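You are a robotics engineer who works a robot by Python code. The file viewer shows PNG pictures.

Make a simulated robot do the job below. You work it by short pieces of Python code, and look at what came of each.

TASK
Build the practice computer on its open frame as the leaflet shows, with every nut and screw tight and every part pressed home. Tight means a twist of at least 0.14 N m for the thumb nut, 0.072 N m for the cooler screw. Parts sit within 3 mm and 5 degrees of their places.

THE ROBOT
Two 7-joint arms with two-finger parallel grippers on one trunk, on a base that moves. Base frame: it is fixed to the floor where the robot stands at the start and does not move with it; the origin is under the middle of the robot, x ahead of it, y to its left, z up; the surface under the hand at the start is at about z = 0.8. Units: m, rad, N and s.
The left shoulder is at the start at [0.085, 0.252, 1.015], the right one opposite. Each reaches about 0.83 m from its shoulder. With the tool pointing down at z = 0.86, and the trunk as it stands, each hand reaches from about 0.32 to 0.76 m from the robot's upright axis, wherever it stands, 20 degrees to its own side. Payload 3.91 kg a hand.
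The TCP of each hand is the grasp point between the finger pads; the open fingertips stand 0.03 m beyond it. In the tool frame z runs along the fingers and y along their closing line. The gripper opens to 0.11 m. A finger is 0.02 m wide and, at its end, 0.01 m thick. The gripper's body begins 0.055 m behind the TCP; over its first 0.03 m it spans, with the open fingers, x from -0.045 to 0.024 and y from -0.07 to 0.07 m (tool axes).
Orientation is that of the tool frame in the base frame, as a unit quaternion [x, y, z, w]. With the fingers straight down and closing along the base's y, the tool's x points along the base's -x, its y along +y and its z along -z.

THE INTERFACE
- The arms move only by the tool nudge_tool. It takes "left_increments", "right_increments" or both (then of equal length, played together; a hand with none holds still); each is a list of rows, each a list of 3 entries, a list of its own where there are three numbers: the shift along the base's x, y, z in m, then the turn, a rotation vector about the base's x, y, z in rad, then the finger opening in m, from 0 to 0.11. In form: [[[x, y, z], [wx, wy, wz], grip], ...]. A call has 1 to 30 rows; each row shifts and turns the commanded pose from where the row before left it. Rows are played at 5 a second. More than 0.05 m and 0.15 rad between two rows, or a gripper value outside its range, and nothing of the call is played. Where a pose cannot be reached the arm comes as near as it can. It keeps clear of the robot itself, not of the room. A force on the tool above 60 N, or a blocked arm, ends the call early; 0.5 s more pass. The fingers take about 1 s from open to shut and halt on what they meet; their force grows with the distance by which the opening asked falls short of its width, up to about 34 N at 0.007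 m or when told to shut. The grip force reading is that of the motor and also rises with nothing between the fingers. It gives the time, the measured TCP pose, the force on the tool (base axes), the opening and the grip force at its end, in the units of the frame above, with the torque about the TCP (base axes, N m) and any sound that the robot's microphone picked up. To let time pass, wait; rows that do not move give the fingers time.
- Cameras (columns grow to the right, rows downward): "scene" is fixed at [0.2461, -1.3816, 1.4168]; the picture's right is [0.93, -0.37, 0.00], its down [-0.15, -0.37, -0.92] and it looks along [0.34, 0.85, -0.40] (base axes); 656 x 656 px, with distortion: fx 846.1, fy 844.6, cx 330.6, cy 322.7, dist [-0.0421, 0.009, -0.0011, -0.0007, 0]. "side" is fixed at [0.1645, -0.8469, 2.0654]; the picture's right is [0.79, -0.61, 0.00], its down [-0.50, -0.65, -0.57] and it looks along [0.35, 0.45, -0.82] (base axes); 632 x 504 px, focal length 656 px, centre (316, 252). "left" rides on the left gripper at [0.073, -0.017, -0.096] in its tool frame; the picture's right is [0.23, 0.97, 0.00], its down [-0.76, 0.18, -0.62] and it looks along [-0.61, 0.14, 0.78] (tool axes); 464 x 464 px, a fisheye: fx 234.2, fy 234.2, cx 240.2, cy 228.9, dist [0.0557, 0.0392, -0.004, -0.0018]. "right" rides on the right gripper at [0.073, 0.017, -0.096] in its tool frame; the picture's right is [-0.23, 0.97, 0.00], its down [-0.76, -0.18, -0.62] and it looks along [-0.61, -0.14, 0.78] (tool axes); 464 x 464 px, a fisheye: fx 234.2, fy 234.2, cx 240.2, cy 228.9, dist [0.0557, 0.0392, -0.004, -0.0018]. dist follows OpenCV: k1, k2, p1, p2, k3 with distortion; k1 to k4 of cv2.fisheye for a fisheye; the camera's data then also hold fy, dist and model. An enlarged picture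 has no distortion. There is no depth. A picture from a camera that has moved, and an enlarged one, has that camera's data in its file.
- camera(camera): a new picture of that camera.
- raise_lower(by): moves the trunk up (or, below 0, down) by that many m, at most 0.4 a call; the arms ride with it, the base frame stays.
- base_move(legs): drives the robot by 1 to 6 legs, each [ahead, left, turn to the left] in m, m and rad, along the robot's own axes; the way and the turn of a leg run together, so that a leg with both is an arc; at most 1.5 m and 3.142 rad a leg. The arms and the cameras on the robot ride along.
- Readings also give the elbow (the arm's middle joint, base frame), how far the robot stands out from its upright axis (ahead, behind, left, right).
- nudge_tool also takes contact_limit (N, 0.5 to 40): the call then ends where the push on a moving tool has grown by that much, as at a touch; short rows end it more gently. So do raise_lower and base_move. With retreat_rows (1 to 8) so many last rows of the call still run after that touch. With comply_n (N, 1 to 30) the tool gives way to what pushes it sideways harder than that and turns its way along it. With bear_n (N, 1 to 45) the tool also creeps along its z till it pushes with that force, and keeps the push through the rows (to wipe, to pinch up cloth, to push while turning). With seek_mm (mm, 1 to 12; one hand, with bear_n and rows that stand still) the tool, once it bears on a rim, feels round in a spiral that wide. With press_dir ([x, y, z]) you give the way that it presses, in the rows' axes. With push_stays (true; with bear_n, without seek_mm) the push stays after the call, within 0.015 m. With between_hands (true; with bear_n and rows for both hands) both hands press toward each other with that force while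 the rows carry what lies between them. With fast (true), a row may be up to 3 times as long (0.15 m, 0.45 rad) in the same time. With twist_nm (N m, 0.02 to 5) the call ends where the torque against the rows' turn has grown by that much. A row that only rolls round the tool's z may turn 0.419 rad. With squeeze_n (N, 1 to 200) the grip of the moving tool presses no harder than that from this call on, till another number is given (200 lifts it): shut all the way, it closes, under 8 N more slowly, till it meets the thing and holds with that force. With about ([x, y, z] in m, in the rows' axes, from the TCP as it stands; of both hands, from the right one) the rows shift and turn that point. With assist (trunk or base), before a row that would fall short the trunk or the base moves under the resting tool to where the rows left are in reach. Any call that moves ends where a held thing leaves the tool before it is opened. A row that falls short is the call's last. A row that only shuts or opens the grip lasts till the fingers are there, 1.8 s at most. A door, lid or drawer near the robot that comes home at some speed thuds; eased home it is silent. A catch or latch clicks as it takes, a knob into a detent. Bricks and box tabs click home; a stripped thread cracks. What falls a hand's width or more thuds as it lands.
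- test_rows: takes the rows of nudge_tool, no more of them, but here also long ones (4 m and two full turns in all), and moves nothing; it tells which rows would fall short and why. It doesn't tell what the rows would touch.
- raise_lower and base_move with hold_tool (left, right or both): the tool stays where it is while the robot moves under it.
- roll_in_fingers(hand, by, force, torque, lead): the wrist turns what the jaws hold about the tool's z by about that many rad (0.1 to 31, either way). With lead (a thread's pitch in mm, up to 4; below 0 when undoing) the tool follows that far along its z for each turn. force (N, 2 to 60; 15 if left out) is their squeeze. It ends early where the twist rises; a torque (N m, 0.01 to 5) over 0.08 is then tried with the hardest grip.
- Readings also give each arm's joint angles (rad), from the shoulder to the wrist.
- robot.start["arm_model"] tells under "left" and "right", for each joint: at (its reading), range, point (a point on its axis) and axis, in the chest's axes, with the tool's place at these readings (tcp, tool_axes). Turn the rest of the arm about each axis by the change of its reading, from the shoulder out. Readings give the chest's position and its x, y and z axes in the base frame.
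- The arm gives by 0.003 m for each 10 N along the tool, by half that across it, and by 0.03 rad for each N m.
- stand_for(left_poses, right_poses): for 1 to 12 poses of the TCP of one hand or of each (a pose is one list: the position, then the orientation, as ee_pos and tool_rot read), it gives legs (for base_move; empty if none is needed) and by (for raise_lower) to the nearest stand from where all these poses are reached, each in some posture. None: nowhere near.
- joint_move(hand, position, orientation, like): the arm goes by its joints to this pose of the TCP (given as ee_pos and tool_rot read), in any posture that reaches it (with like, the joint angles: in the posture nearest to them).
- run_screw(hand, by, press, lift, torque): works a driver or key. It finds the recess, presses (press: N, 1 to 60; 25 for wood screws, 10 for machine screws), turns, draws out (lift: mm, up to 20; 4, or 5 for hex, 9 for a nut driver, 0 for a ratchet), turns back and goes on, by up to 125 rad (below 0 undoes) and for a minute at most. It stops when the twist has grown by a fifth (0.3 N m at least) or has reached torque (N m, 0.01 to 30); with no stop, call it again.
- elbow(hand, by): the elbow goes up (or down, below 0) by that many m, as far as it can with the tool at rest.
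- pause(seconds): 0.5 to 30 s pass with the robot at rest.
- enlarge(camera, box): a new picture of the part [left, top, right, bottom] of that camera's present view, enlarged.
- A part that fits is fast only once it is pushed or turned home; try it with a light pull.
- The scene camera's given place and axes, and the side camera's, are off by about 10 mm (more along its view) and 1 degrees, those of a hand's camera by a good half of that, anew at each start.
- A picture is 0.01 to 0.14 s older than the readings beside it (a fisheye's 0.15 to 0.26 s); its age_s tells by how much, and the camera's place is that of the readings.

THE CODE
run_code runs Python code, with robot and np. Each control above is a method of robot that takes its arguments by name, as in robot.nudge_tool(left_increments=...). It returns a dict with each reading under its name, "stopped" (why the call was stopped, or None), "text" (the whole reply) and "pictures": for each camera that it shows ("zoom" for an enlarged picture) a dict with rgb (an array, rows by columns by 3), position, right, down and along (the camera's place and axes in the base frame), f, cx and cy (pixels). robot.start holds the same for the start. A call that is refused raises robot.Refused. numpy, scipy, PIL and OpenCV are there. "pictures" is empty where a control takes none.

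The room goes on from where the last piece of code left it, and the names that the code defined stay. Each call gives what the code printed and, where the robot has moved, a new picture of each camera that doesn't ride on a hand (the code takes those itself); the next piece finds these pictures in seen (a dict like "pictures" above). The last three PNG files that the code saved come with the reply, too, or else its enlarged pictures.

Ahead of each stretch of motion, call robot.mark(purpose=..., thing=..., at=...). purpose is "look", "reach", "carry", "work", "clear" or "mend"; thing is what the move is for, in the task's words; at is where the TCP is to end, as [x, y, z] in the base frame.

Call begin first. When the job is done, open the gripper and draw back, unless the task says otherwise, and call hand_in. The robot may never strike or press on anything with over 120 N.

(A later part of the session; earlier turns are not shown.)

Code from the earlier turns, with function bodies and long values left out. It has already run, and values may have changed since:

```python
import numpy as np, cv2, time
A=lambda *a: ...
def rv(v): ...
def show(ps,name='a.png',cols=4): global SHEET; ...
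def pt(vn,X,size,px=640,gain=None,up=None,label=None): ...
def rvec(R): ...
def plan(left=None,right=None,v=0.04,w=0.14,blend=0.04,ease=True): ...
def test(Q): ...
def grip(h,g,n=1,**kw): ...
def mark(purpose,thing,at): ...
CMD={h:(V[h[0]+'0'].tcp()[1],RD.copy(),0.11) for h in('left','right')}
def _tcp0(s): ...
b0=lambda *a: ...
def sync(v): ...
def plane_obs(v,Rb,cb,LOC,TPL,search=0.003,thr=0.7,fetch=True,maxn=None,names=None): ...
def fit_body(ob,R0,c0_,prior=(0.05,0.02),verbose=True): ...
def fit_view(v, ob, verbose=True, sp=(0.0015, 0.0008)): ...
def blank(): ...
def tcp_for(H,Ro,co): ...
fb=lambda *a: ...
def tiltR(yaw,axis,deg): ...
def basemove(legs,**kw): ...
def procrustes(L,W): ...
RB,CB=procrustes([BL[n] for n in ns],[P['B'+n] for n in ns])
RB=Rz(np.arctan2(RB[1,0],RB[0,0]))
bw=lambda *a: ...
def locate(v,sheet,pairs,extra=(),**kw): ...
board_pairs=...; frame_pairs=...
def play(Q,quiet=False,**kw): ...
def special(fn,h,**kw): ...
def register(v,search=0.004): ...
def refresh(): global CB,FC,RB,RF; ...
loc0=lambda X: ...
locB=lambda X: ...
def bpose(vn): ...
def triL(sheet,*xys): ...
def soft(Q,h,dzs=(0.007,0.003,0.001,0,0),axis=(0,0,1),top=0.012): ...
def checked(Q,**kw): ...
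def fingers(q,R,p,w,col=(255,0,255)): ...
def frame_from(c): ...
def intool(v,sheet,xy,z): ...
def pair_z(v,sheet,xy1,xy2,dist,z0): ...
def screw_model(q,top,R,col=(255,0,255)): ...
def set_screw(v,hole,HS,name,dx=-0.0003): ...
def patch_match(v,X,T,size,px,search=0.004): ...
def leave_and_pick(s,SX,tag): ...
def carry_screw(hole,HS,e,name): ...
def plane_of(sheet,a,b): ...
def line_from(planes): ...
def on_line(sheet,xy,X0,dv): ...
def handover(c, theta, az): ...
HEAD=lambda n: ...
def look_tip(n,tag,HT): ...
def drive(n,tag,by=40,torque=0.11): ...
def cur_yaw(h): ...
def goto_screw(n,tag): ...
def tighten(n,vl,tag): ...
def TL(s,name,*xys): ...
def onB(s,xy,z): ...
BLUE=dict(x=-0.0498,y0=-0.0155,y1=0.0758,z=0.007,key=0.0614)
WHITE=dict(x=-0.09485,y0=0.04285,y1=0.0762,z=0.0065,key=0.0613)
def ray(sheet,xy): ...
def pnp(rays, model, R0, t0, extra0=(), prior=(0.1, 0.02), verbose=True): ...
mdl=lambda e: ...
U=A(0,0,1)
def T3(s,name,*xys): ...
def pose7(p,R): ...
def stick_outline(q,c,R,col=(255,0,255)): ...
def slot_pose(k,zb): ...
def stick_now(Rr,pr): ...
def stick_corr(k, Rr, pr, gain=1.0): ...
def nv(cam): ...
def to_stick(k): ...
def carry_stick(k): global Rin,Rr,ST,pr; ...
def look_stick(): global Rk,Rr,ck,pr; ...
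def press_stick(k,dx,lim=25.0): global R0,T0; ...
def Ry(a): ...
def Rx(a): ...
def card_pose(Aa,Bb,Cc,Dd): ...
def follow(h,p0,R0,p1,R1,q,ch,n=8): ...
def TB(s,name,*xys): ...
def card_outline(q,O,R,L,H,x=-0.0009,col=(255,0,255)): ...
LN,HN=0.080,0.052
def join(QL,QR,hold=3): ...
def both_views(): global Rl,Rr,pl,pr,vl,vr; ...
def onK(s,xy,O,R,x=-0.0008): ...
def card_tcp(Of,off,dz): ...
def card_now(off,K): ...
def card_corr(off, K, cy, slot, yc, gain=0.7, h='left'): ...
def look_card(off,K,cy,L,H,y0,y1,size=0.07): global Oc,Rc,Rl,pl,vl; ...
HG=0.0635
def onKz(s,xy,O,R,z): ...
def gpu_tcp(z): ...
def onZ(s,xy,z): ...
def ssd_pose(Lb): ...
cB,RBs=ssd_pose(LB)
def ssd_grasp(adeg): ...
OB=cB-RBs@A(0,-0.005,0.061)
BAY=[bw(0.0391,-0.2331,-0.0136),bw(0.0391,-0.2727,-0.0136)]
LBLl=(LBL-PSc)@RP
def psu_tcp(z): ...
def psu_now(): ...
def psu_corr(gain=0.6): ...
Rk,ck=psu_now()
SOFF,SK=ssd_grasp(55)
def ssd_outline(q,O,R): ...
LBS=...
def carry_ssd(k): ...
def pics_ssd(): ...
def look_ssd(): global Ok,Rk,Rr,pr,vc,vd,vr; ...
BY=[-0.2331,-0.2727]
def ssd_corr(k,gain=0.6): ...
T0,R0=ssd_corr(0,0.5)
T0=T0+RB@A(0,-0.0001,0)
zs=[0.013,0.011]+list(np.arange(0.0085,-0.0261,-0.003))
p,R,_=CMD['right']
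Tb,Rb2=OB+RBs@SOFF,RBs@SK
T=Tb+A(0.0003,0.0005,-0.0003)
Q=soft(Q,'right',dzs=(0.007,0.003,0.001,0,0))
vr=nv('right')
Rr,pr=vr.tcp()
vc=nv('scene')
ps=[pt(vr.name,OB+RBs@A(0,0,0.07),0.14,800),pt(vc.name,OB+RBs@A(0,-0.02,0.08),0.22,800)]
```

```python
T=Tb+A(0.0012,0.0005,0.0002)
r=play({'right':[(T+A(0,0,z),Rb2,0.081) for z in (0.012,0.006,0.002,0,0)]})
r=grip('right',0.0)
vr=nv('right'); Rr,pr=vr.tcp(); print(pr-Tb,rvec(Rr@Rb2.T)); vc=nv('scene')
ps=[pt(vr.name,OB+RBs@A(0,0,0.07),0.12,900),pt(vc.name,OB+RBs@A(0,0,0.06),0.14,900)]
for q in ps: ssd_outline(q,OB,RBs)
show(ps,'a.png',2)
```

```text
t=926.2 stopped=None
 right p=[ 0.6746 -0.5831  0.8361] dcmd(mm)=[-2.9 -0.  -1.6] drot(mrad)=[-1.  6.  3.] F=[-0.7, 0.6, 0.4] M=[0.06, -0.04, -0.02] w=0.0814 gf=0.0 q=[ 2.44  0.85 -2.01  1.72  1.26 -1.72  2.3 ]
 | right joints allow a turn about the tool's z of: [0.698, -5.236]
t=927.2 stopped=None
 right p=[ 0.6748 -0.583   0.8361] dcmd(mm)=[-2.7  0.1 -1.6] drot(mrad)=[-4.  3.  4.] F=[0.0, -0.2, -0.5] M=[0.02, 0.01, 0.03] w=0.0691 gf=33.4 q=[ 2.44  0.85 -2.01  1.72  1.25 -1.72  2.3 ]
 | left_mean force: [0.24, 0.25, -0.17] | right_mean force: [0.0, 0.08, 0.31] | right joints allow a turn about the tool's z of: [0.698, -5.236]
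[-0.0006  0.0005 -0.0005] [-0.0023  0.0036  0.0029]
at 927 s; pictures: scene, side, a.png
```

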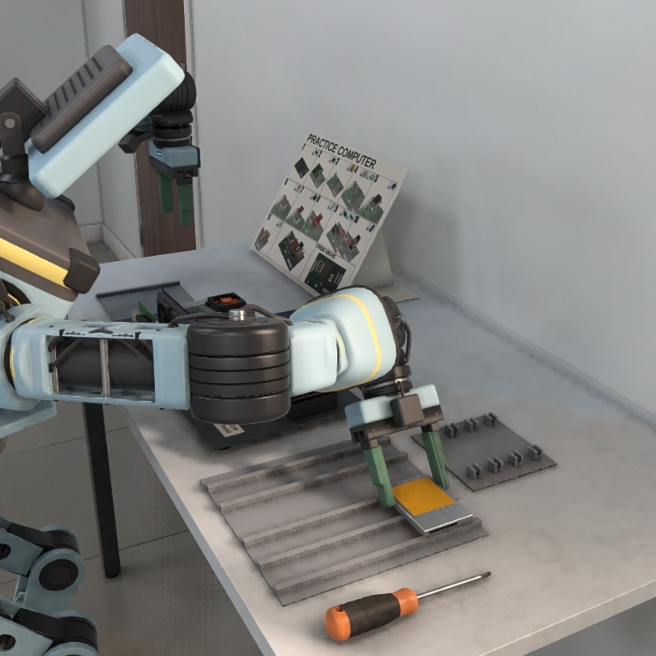

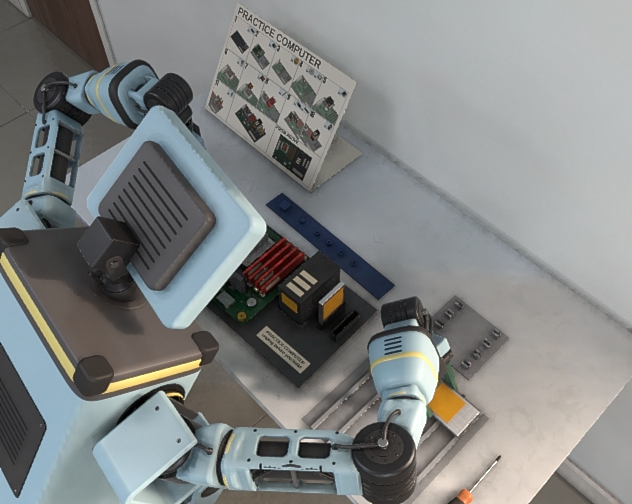

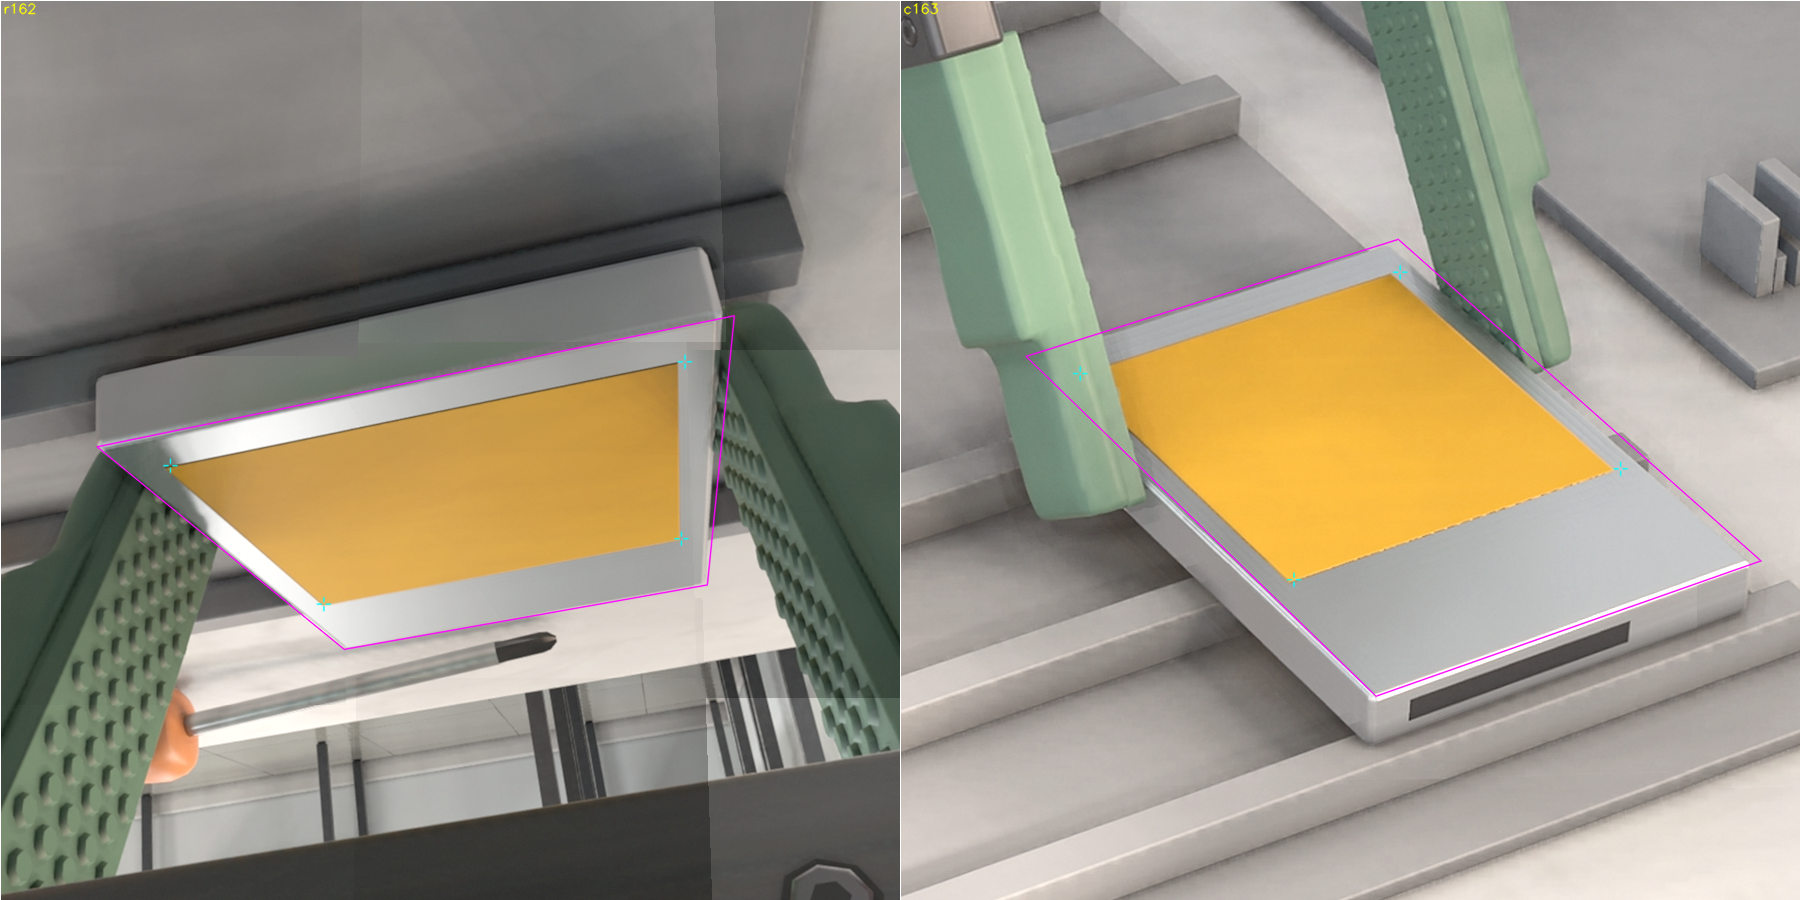

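```python
Rs_,Os_,_=pnp([ray('a',xy) for xy in [(166,467),(678,363),(678,540),(323,605)]],LBS,RBs,OB,prior=(0.003,0.02))
print('shift',np.round(RBs.T@(Os_-OB)*1000,2),np.round(rvec(RBs.T@Rs_)*1000,1))
SO=Rs_.T@(pr-Os_); SKK=Rs_.T@Rr; print(SO,np.round(rvec(SKK@SK.T)*1000,1))
BAY[1]=bw(0.0391+0.002,-0.2727,-0.0136)   # allow for the hand's known lag
Q=carry_ssd(1)
r=checked(Q)
look_ssd()
```

```text
resid mm [0.09 0.03 0.08 0.15] extra []
shift [-0.3  -0.08 -0.57] [-2.6 -4.1 -0.6]
[ 0.0001 -0.0216  0.0865] [0.7 1.3 4.4]
[ 0.677 -0.583  0.852] min [  10. -595.   -1.] max [  86. -491.    9.] cam [  74. -393.   63.]
[ 0.677 -0.583  0.88 ] min [  10. -595.   27.] max [  86. -491.   37.] cam [  74. -393.   90.]
[ 0.675 -0.574  0.902] min [  10. -583.   41.] max [  85. -479.   61.] cam [  72. -387.  124.]
[ 0.672 -0.562  0.908] min [  10. -567.   36.] max [  84. -464.   69.] cam [  71. -382.  143.]
[ 0.67  -0.55   0.913] min [   9. -549.   32.] max [  83. -449.   77.] cam [  70. -378.  162.]
[ 0.667 -0.537  0.919] min [   9. -530.   29.] max [  83. -434.   85.] cam [  68. -376.  179.]
[ 0.664 -0.525  0.925] min [   8. -510.   27.] max [  82. -420.   93.] cam [  67. -375.  195.]
[ 0.661 -0.513  0.93 ] min [   8. -488.   26.] max [  81. -406.  102.] cam [  65. -376.  209.]
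[ 0.658 -0.501  0.936] min [   7. -466.   26.] max [  80. -392.  110.] cam [  64. -377.  221.]
[ 0.655 -0.489  0.941] min [   7. -443.   28.] max [  79. -379.  118.] cam [  62. -379.  232.]
[ 0.652 -0.477  0.947] min [   6. -420.   31.] max [  78. -367.  127.] cam [  61. -382.  241.]
[ 0.65  -0.464  0.953] min [   6. -396.   36.] max [  77. -355.  135.] cam [  60. -385.  247.]
[ 0.647 -0.452  0.958] min [   5. -372.   43.] max [  76. -343.  143.] cam [  58. -388.  252.]
[ 0.644 -0.439  0.964] min [   5. -347.   50.] max [  75. -331.  151.] cam [  57. -390.  255.]
[ 0.639 -0.406  0.962] min [   5. -309.   49.] max [  75. -299.  149.] cam [  58. -363.  251.]
[ 0.635 -0.38   0.955] min [   6. -282.   43.] max [  76. -272.  143.] cam [  58. -335.  244.]
[ 0.635 -0.375  0.943] min [   6. -278.   31.] max [  76. -268.  131.] cam [  59. -331.  232.]
[ 0.635 -0.375  0.938] min [   6. -278.   26.] max [  76. -268.  126.] cam [  59. -331.  227.]
test 23 rows: every row is in reach
every row is in reach
test 23 rows: every row is in reach
t=931.9 stopped=None
 right p=[ 0.6315 -0.3741  0.9326] dcmd(mm)=[-3.2  1.1  1.2] drot(mrad)=[ 4. -1. -0.] F=[0.5, -0.2, -0.4] M=[-0.06, -0.02, 0.01] w=0.0691 gf=33.5 q=[ 2.19  1.01 -1.52  1.71  2.46 -1.18  1.95]
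 | left_mean force: [-0.16, 0.0, -0.29] | right_mean force: [-0.28, 0.23, -1.29] | right joints allow a turn about the tool's z of: [1.222, -5.236]
r164 n 7 median mm 0.06 out 0 delta [-0.1 -0.5  1.9 -0.5  0.4 -1.3] tcp [ 0.6315 -0.375   0.9312] err vs cmd [-3.19  0.21 -0.2 ] [ 3.7 -0.9  0.5]
ssd bottom local [  38.11 -271.98   18.87] rot [ 3.5 -1.5  0.5]
at 932 s; pictures: scene, side, a.png
```

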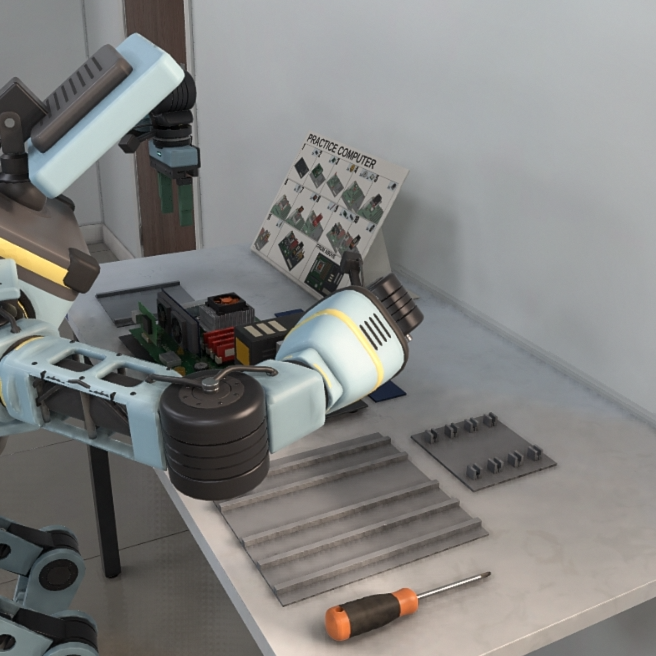

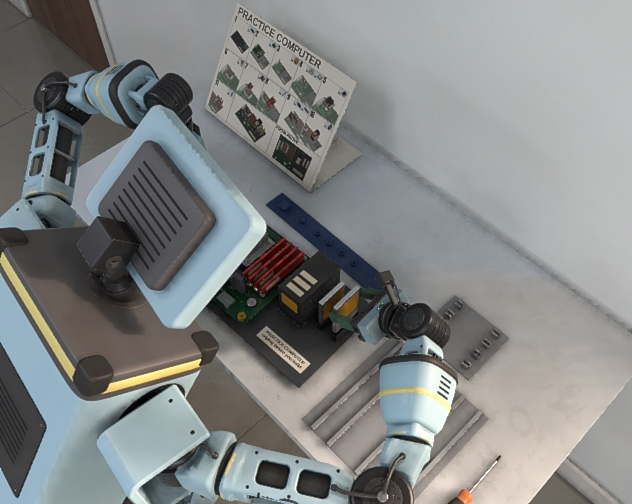

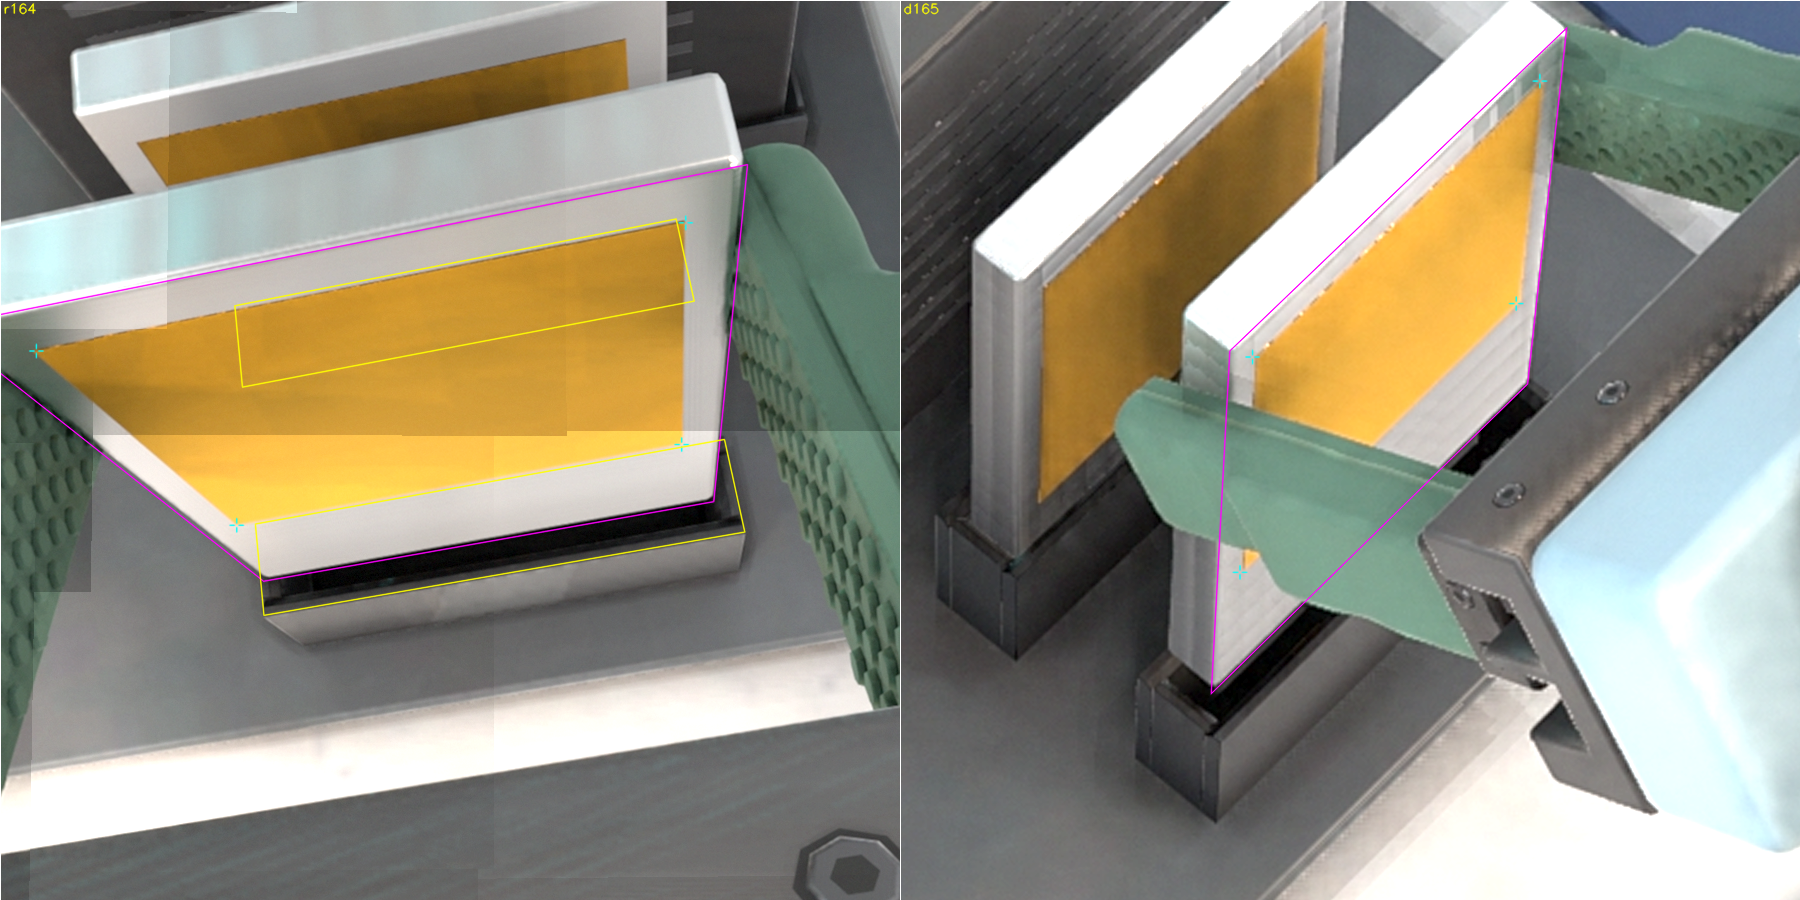

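```python
T0,R0=ssd_corr(1,0.6); T0=T0+RB@A(-0.0003,-0.0003,0)
mark('work','drive',T0+A(0,0,-0.0105))
zs=[0.017,0.015,0.0135,0.0115]+list(np.arange(0.0085,-0.0261,-0.003))
r=play({'right':[(T0+A(0,0,z),R0,0.0) for z in zs]},contact_limit=18.0)
look_ssd()
```

```text
t=935.5 stopped=stopped in row 16 (right hand): the force on the tool changed by as much as was asked; the commanded pose now lies on the row's line, as far along as the tool got
 right p=[ 0.6336 -0.3736  0.9016] dcmd(mm)=[-2.   2.3  0.5] drot(mrad)=[10.  3. -1.] F=[-0.7, 0.2, 0.4] M=[0.16, 0.02, 0.01] w=0.0691 gf=34.3 q=[ 2.16  1.01 -1.56  1.71  2.46 -1.14  1.89]
 | right joints allow a turn about the tool's z of: [1.396, -5.236] | heard: snap | stopped in row 16 (right hand): the force on the tool changed by as much as was asked; the commanded pose now lies on the row's line, as far along as the tool got
r166 n 7 median mm 0.03 out 0 delta [ 0.2 -0.1  1.2 -0.2 -1.  -0.1] tcp [ 0.6331 -0.3753  0.9017] err vs cmd [-2.55  0.55  0.65] [ 9.3  2.9 -0.6]
ssd bottom local [  39.26 -272.23  -10.47] rot [ 7.6  2.3 -0.9]
at 936 s; pictures: scene, side, a.png
```

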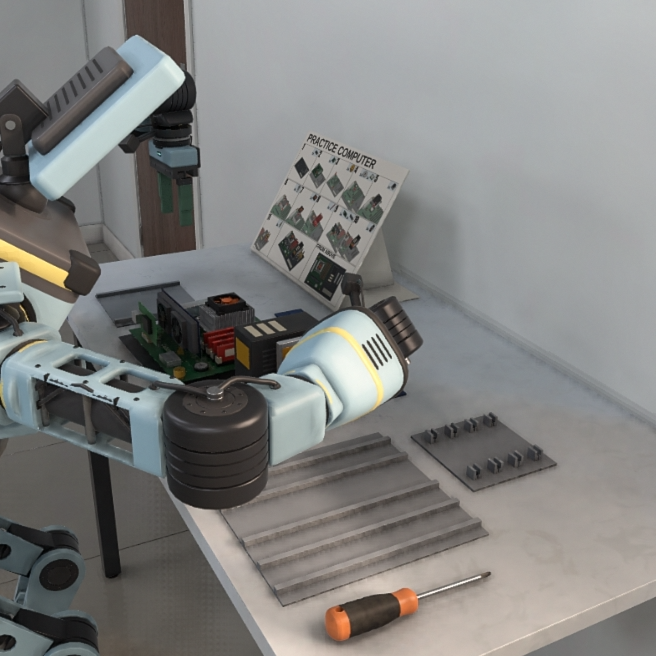

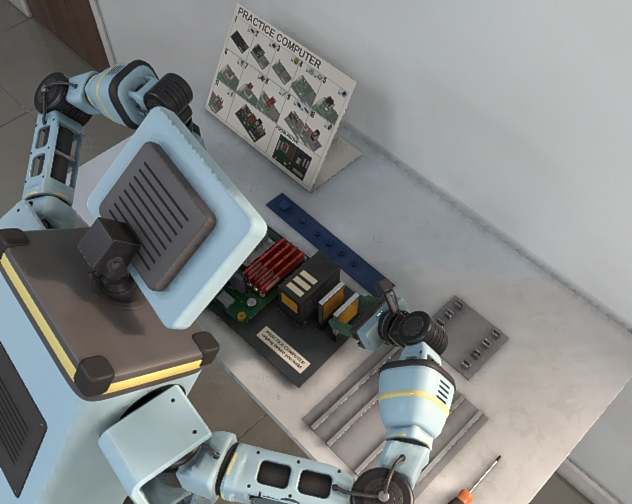

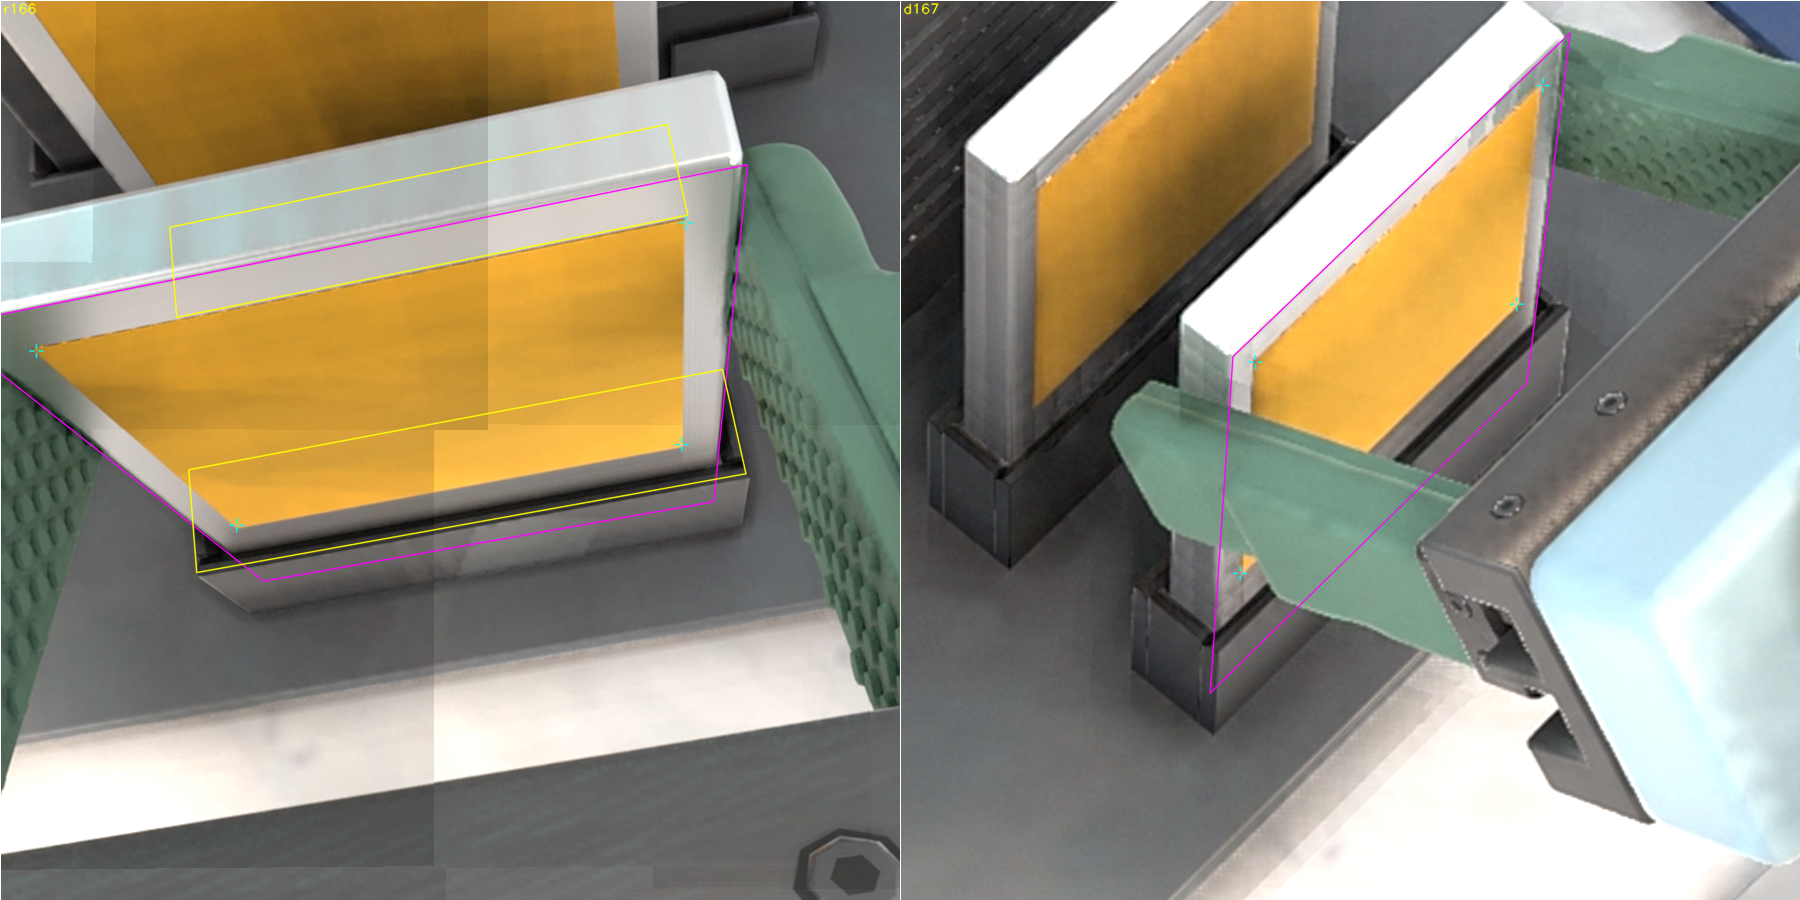

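```python
p,R,_=CMD['right']
REST_R=A(0.60,-0.52,1.07)
mark('clear','drive',REST_R)
grip('right',0.086)
r=checked(plan(right=[(p-0.05*R[:,2],R,0.086),(REST_R,R,0.09)],v=0.04,blend=0.025))
vr=nv('right'); vl=nv('left'); vc=nv('scene'); vd=nv('side')
for v in (vr,vl):
    try: fit_view(v,board_pairs(v)+frame_pairs(v))
    except Exception as e: print(v.name,e)
Cn=bw(0.02,-0.08,0.03)
show([pt(vc.name,Cn,0.46,1400,gain=1.5)],'a.png',1)
show([pt(vd.name,Cn,0.46,1200,gain=1.5)],'b.png',1)
show([pt(vl.name,bw(0.02,0.0,0.03),0.3,900,gain=1.3,up=RB[:,0]),pt(vr.name,bw(0.04,-0.2,0.04),0.3,900,gain=1.3,up=U)],'c.png',2)
```

```text
t=936.1 stopped=None
 right p=[ 0.6333 -0.3749  0.9015] dcmd(mm)=[-2.3  1.   0.4] drot(mrad)=[ 0. -2. -0.] F=[-0.5, 0.1, -0.6] M=[0.03, -0.02, 0.02] w=0.0859 gf=0.1 q=[ 2.16  1.01 -1.56  1.71  2.45 -1.14  1.9 ]
 | left_mean force: [0.22, 0.08, -0.1] | right_mean force: [0.16, 0.34, 0.03] | right joints allow a turn about the tool's z of: [1.396, -5.236]
test 8 rows: every row is in reach
t=938.4 stopped=None
 right p=[ 0.5995 -0.519   1.0717] dcmd(mm)=[-0.5  1.   1.7] drot(mrad)=[ 6. -1. -0.] F=[1.1, -0.6, 0.1] M=[0.03, 0.0, 0.03] w=0.0905 gf=0.1 q=[ 2.48  1.19 -1.47  1.49  2.61 -1.67  1.98]
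 | right joints allow a turn about the tool's z of: [1.047, -5.236]
r168 n 17 median mm 0.05 out 0 delta [-0.9  0.3  0.4 -0.6  0.  -0.6] tcp [ 0.5988 -0.5192  1.0705] err vs cmd [-1.22  0.82  0.49] [ 4.8 -0.1  0.5]
l169 n 18 median mm 0.04 out 0 delta [ 0.3 -0.   1.   0.5  0.7  1. ] tcp [0.5296 0.069  1.0271] err vs cmd [-0.45 -0.98 -2.89] [ 0.4 -0.8  1.9]
at 938 s; pictures: scene, side, a.png, b.png, c.png
```

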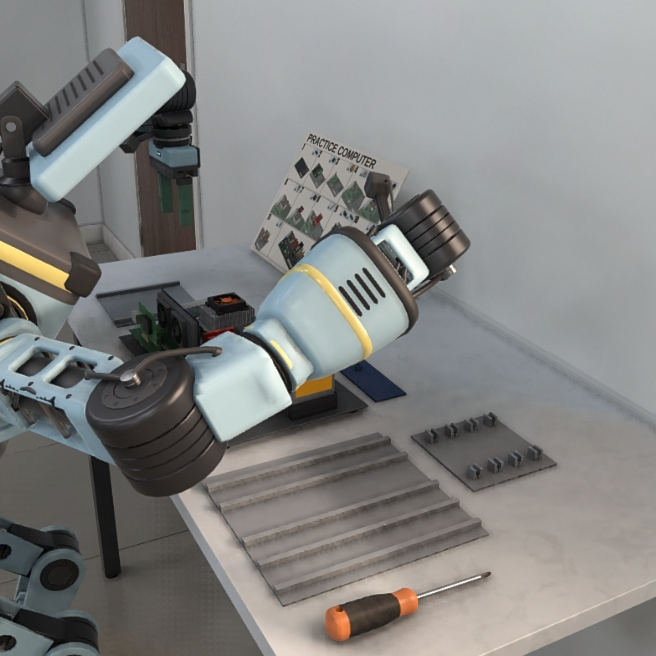

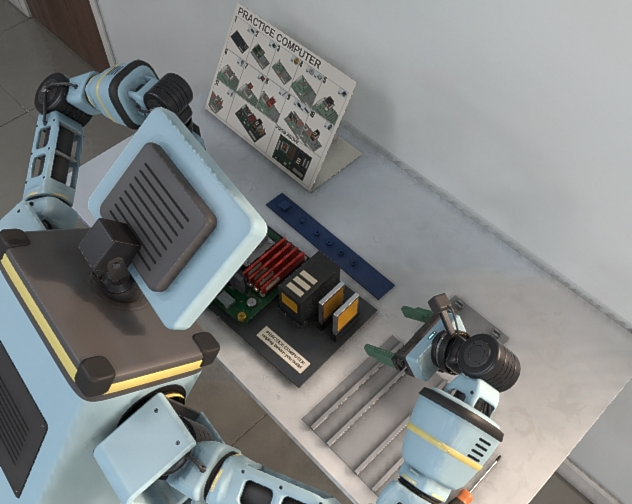

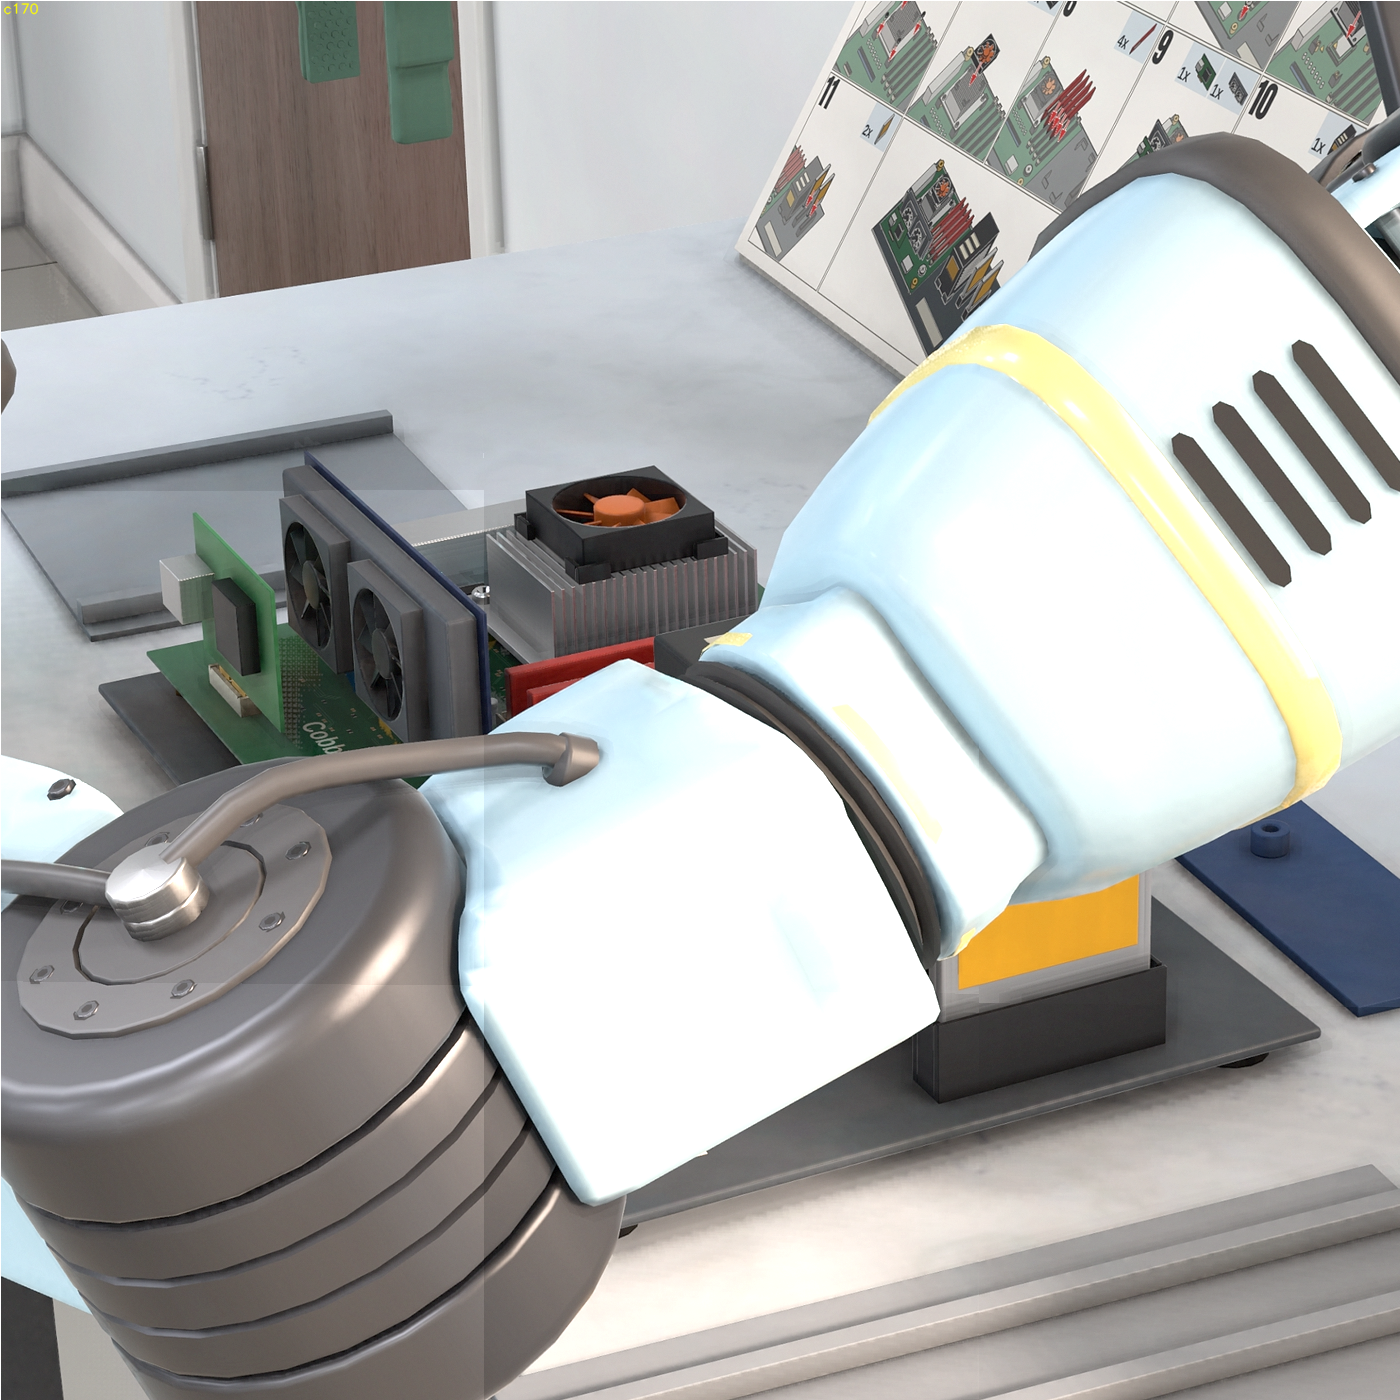

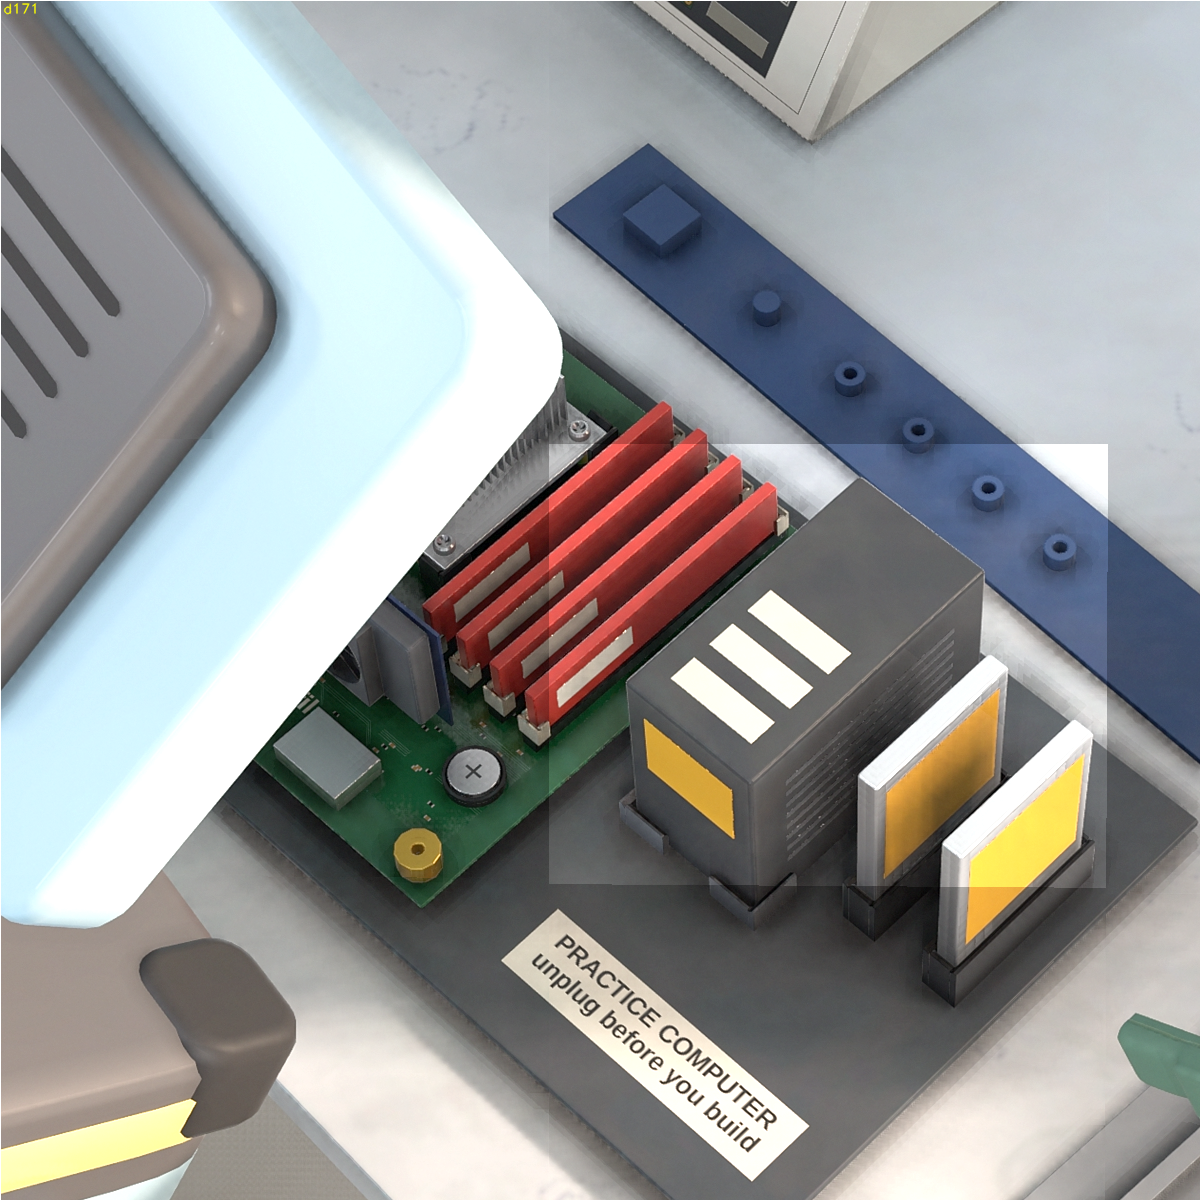

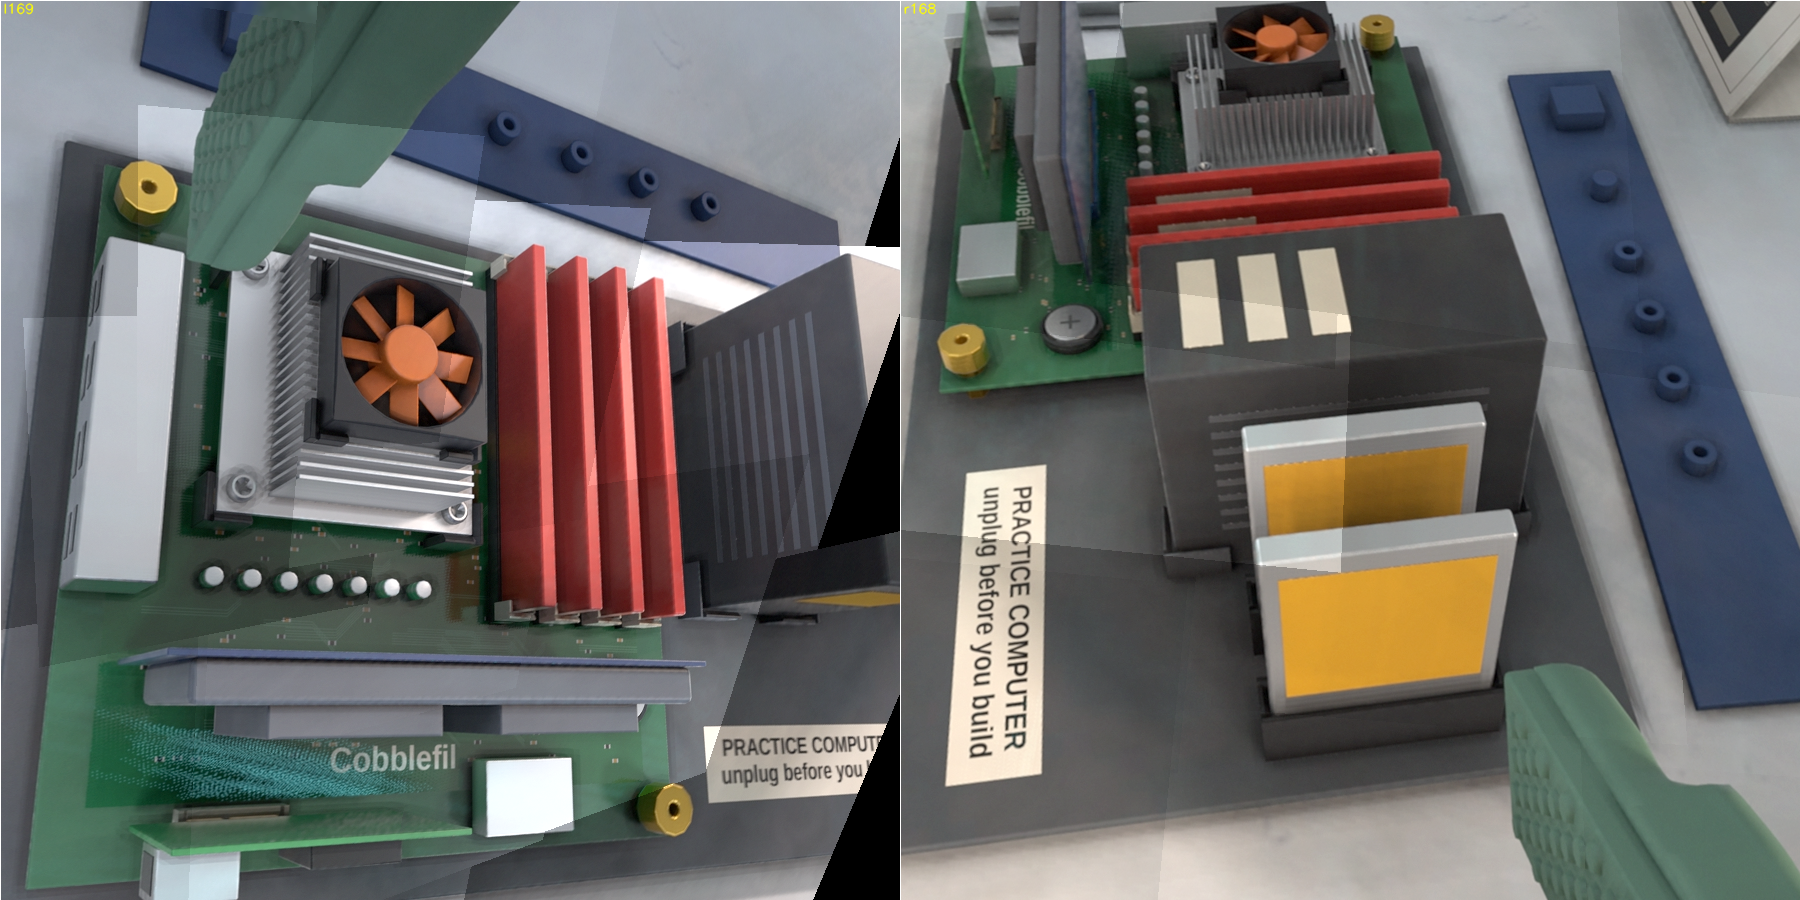

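```python
On=bw(WHITE['x'],0.0595+0.0294,0.007); Ogg=bw(BLUE['x'],0.03015+0.0656,0.0072)
ps=[pt(vc.name,On+RB@A(0,-0.04,0.02),0.1,600,gain=1.6),pt(vl.name,On+RB@A(0,-0.04,0.02),0.11,600,gain=1.3,up=RB[:,0]),pt(vr.name,On+RB@A(0,-0.04,0.02),0.1,600,gain=1.8,up=U)]
for q in ps: card_outline(q,On,RB,LN,HN,x=0)
p2=[pt(vc.name,Ogg+RB@A(0,-0.08,0.03),0.16,600,gain=1.6),pt(vl.name,Ogg+RB@A(0,-0.08,0.03),0.2,600,gain=1.3,up=RB[:,0]),pt(vr.name,Ogg+RB@A(0,-0.08,0.03),0.16,600,gain=1.8,up=U)]
for q in p2: card_outline(q,Ogg,RB,0.163,HG,x=0)
show(ps+p2,'a.png',3)
ps=[pt(vr.name,bw(0.04,-0.22,0.05),0.2,900,gain=1.5,up=U),pt(vd.name,bw(0.04,-0.22,0.05),0.22,900,gain=1.5)]
for q in ps:
    for y in BY: ssd_outline(q,bw(0.0391,y,-0.0105),RB)
    q.dots([bw(0.0391,-0.17005,-0.0136+0.0998)+RB@(x-A(0.0003,0.0004,0)) for x in LBLl])
show(ps,'b.png',2)
```

```text
at 938 s; pictures: a.png, b.png
```

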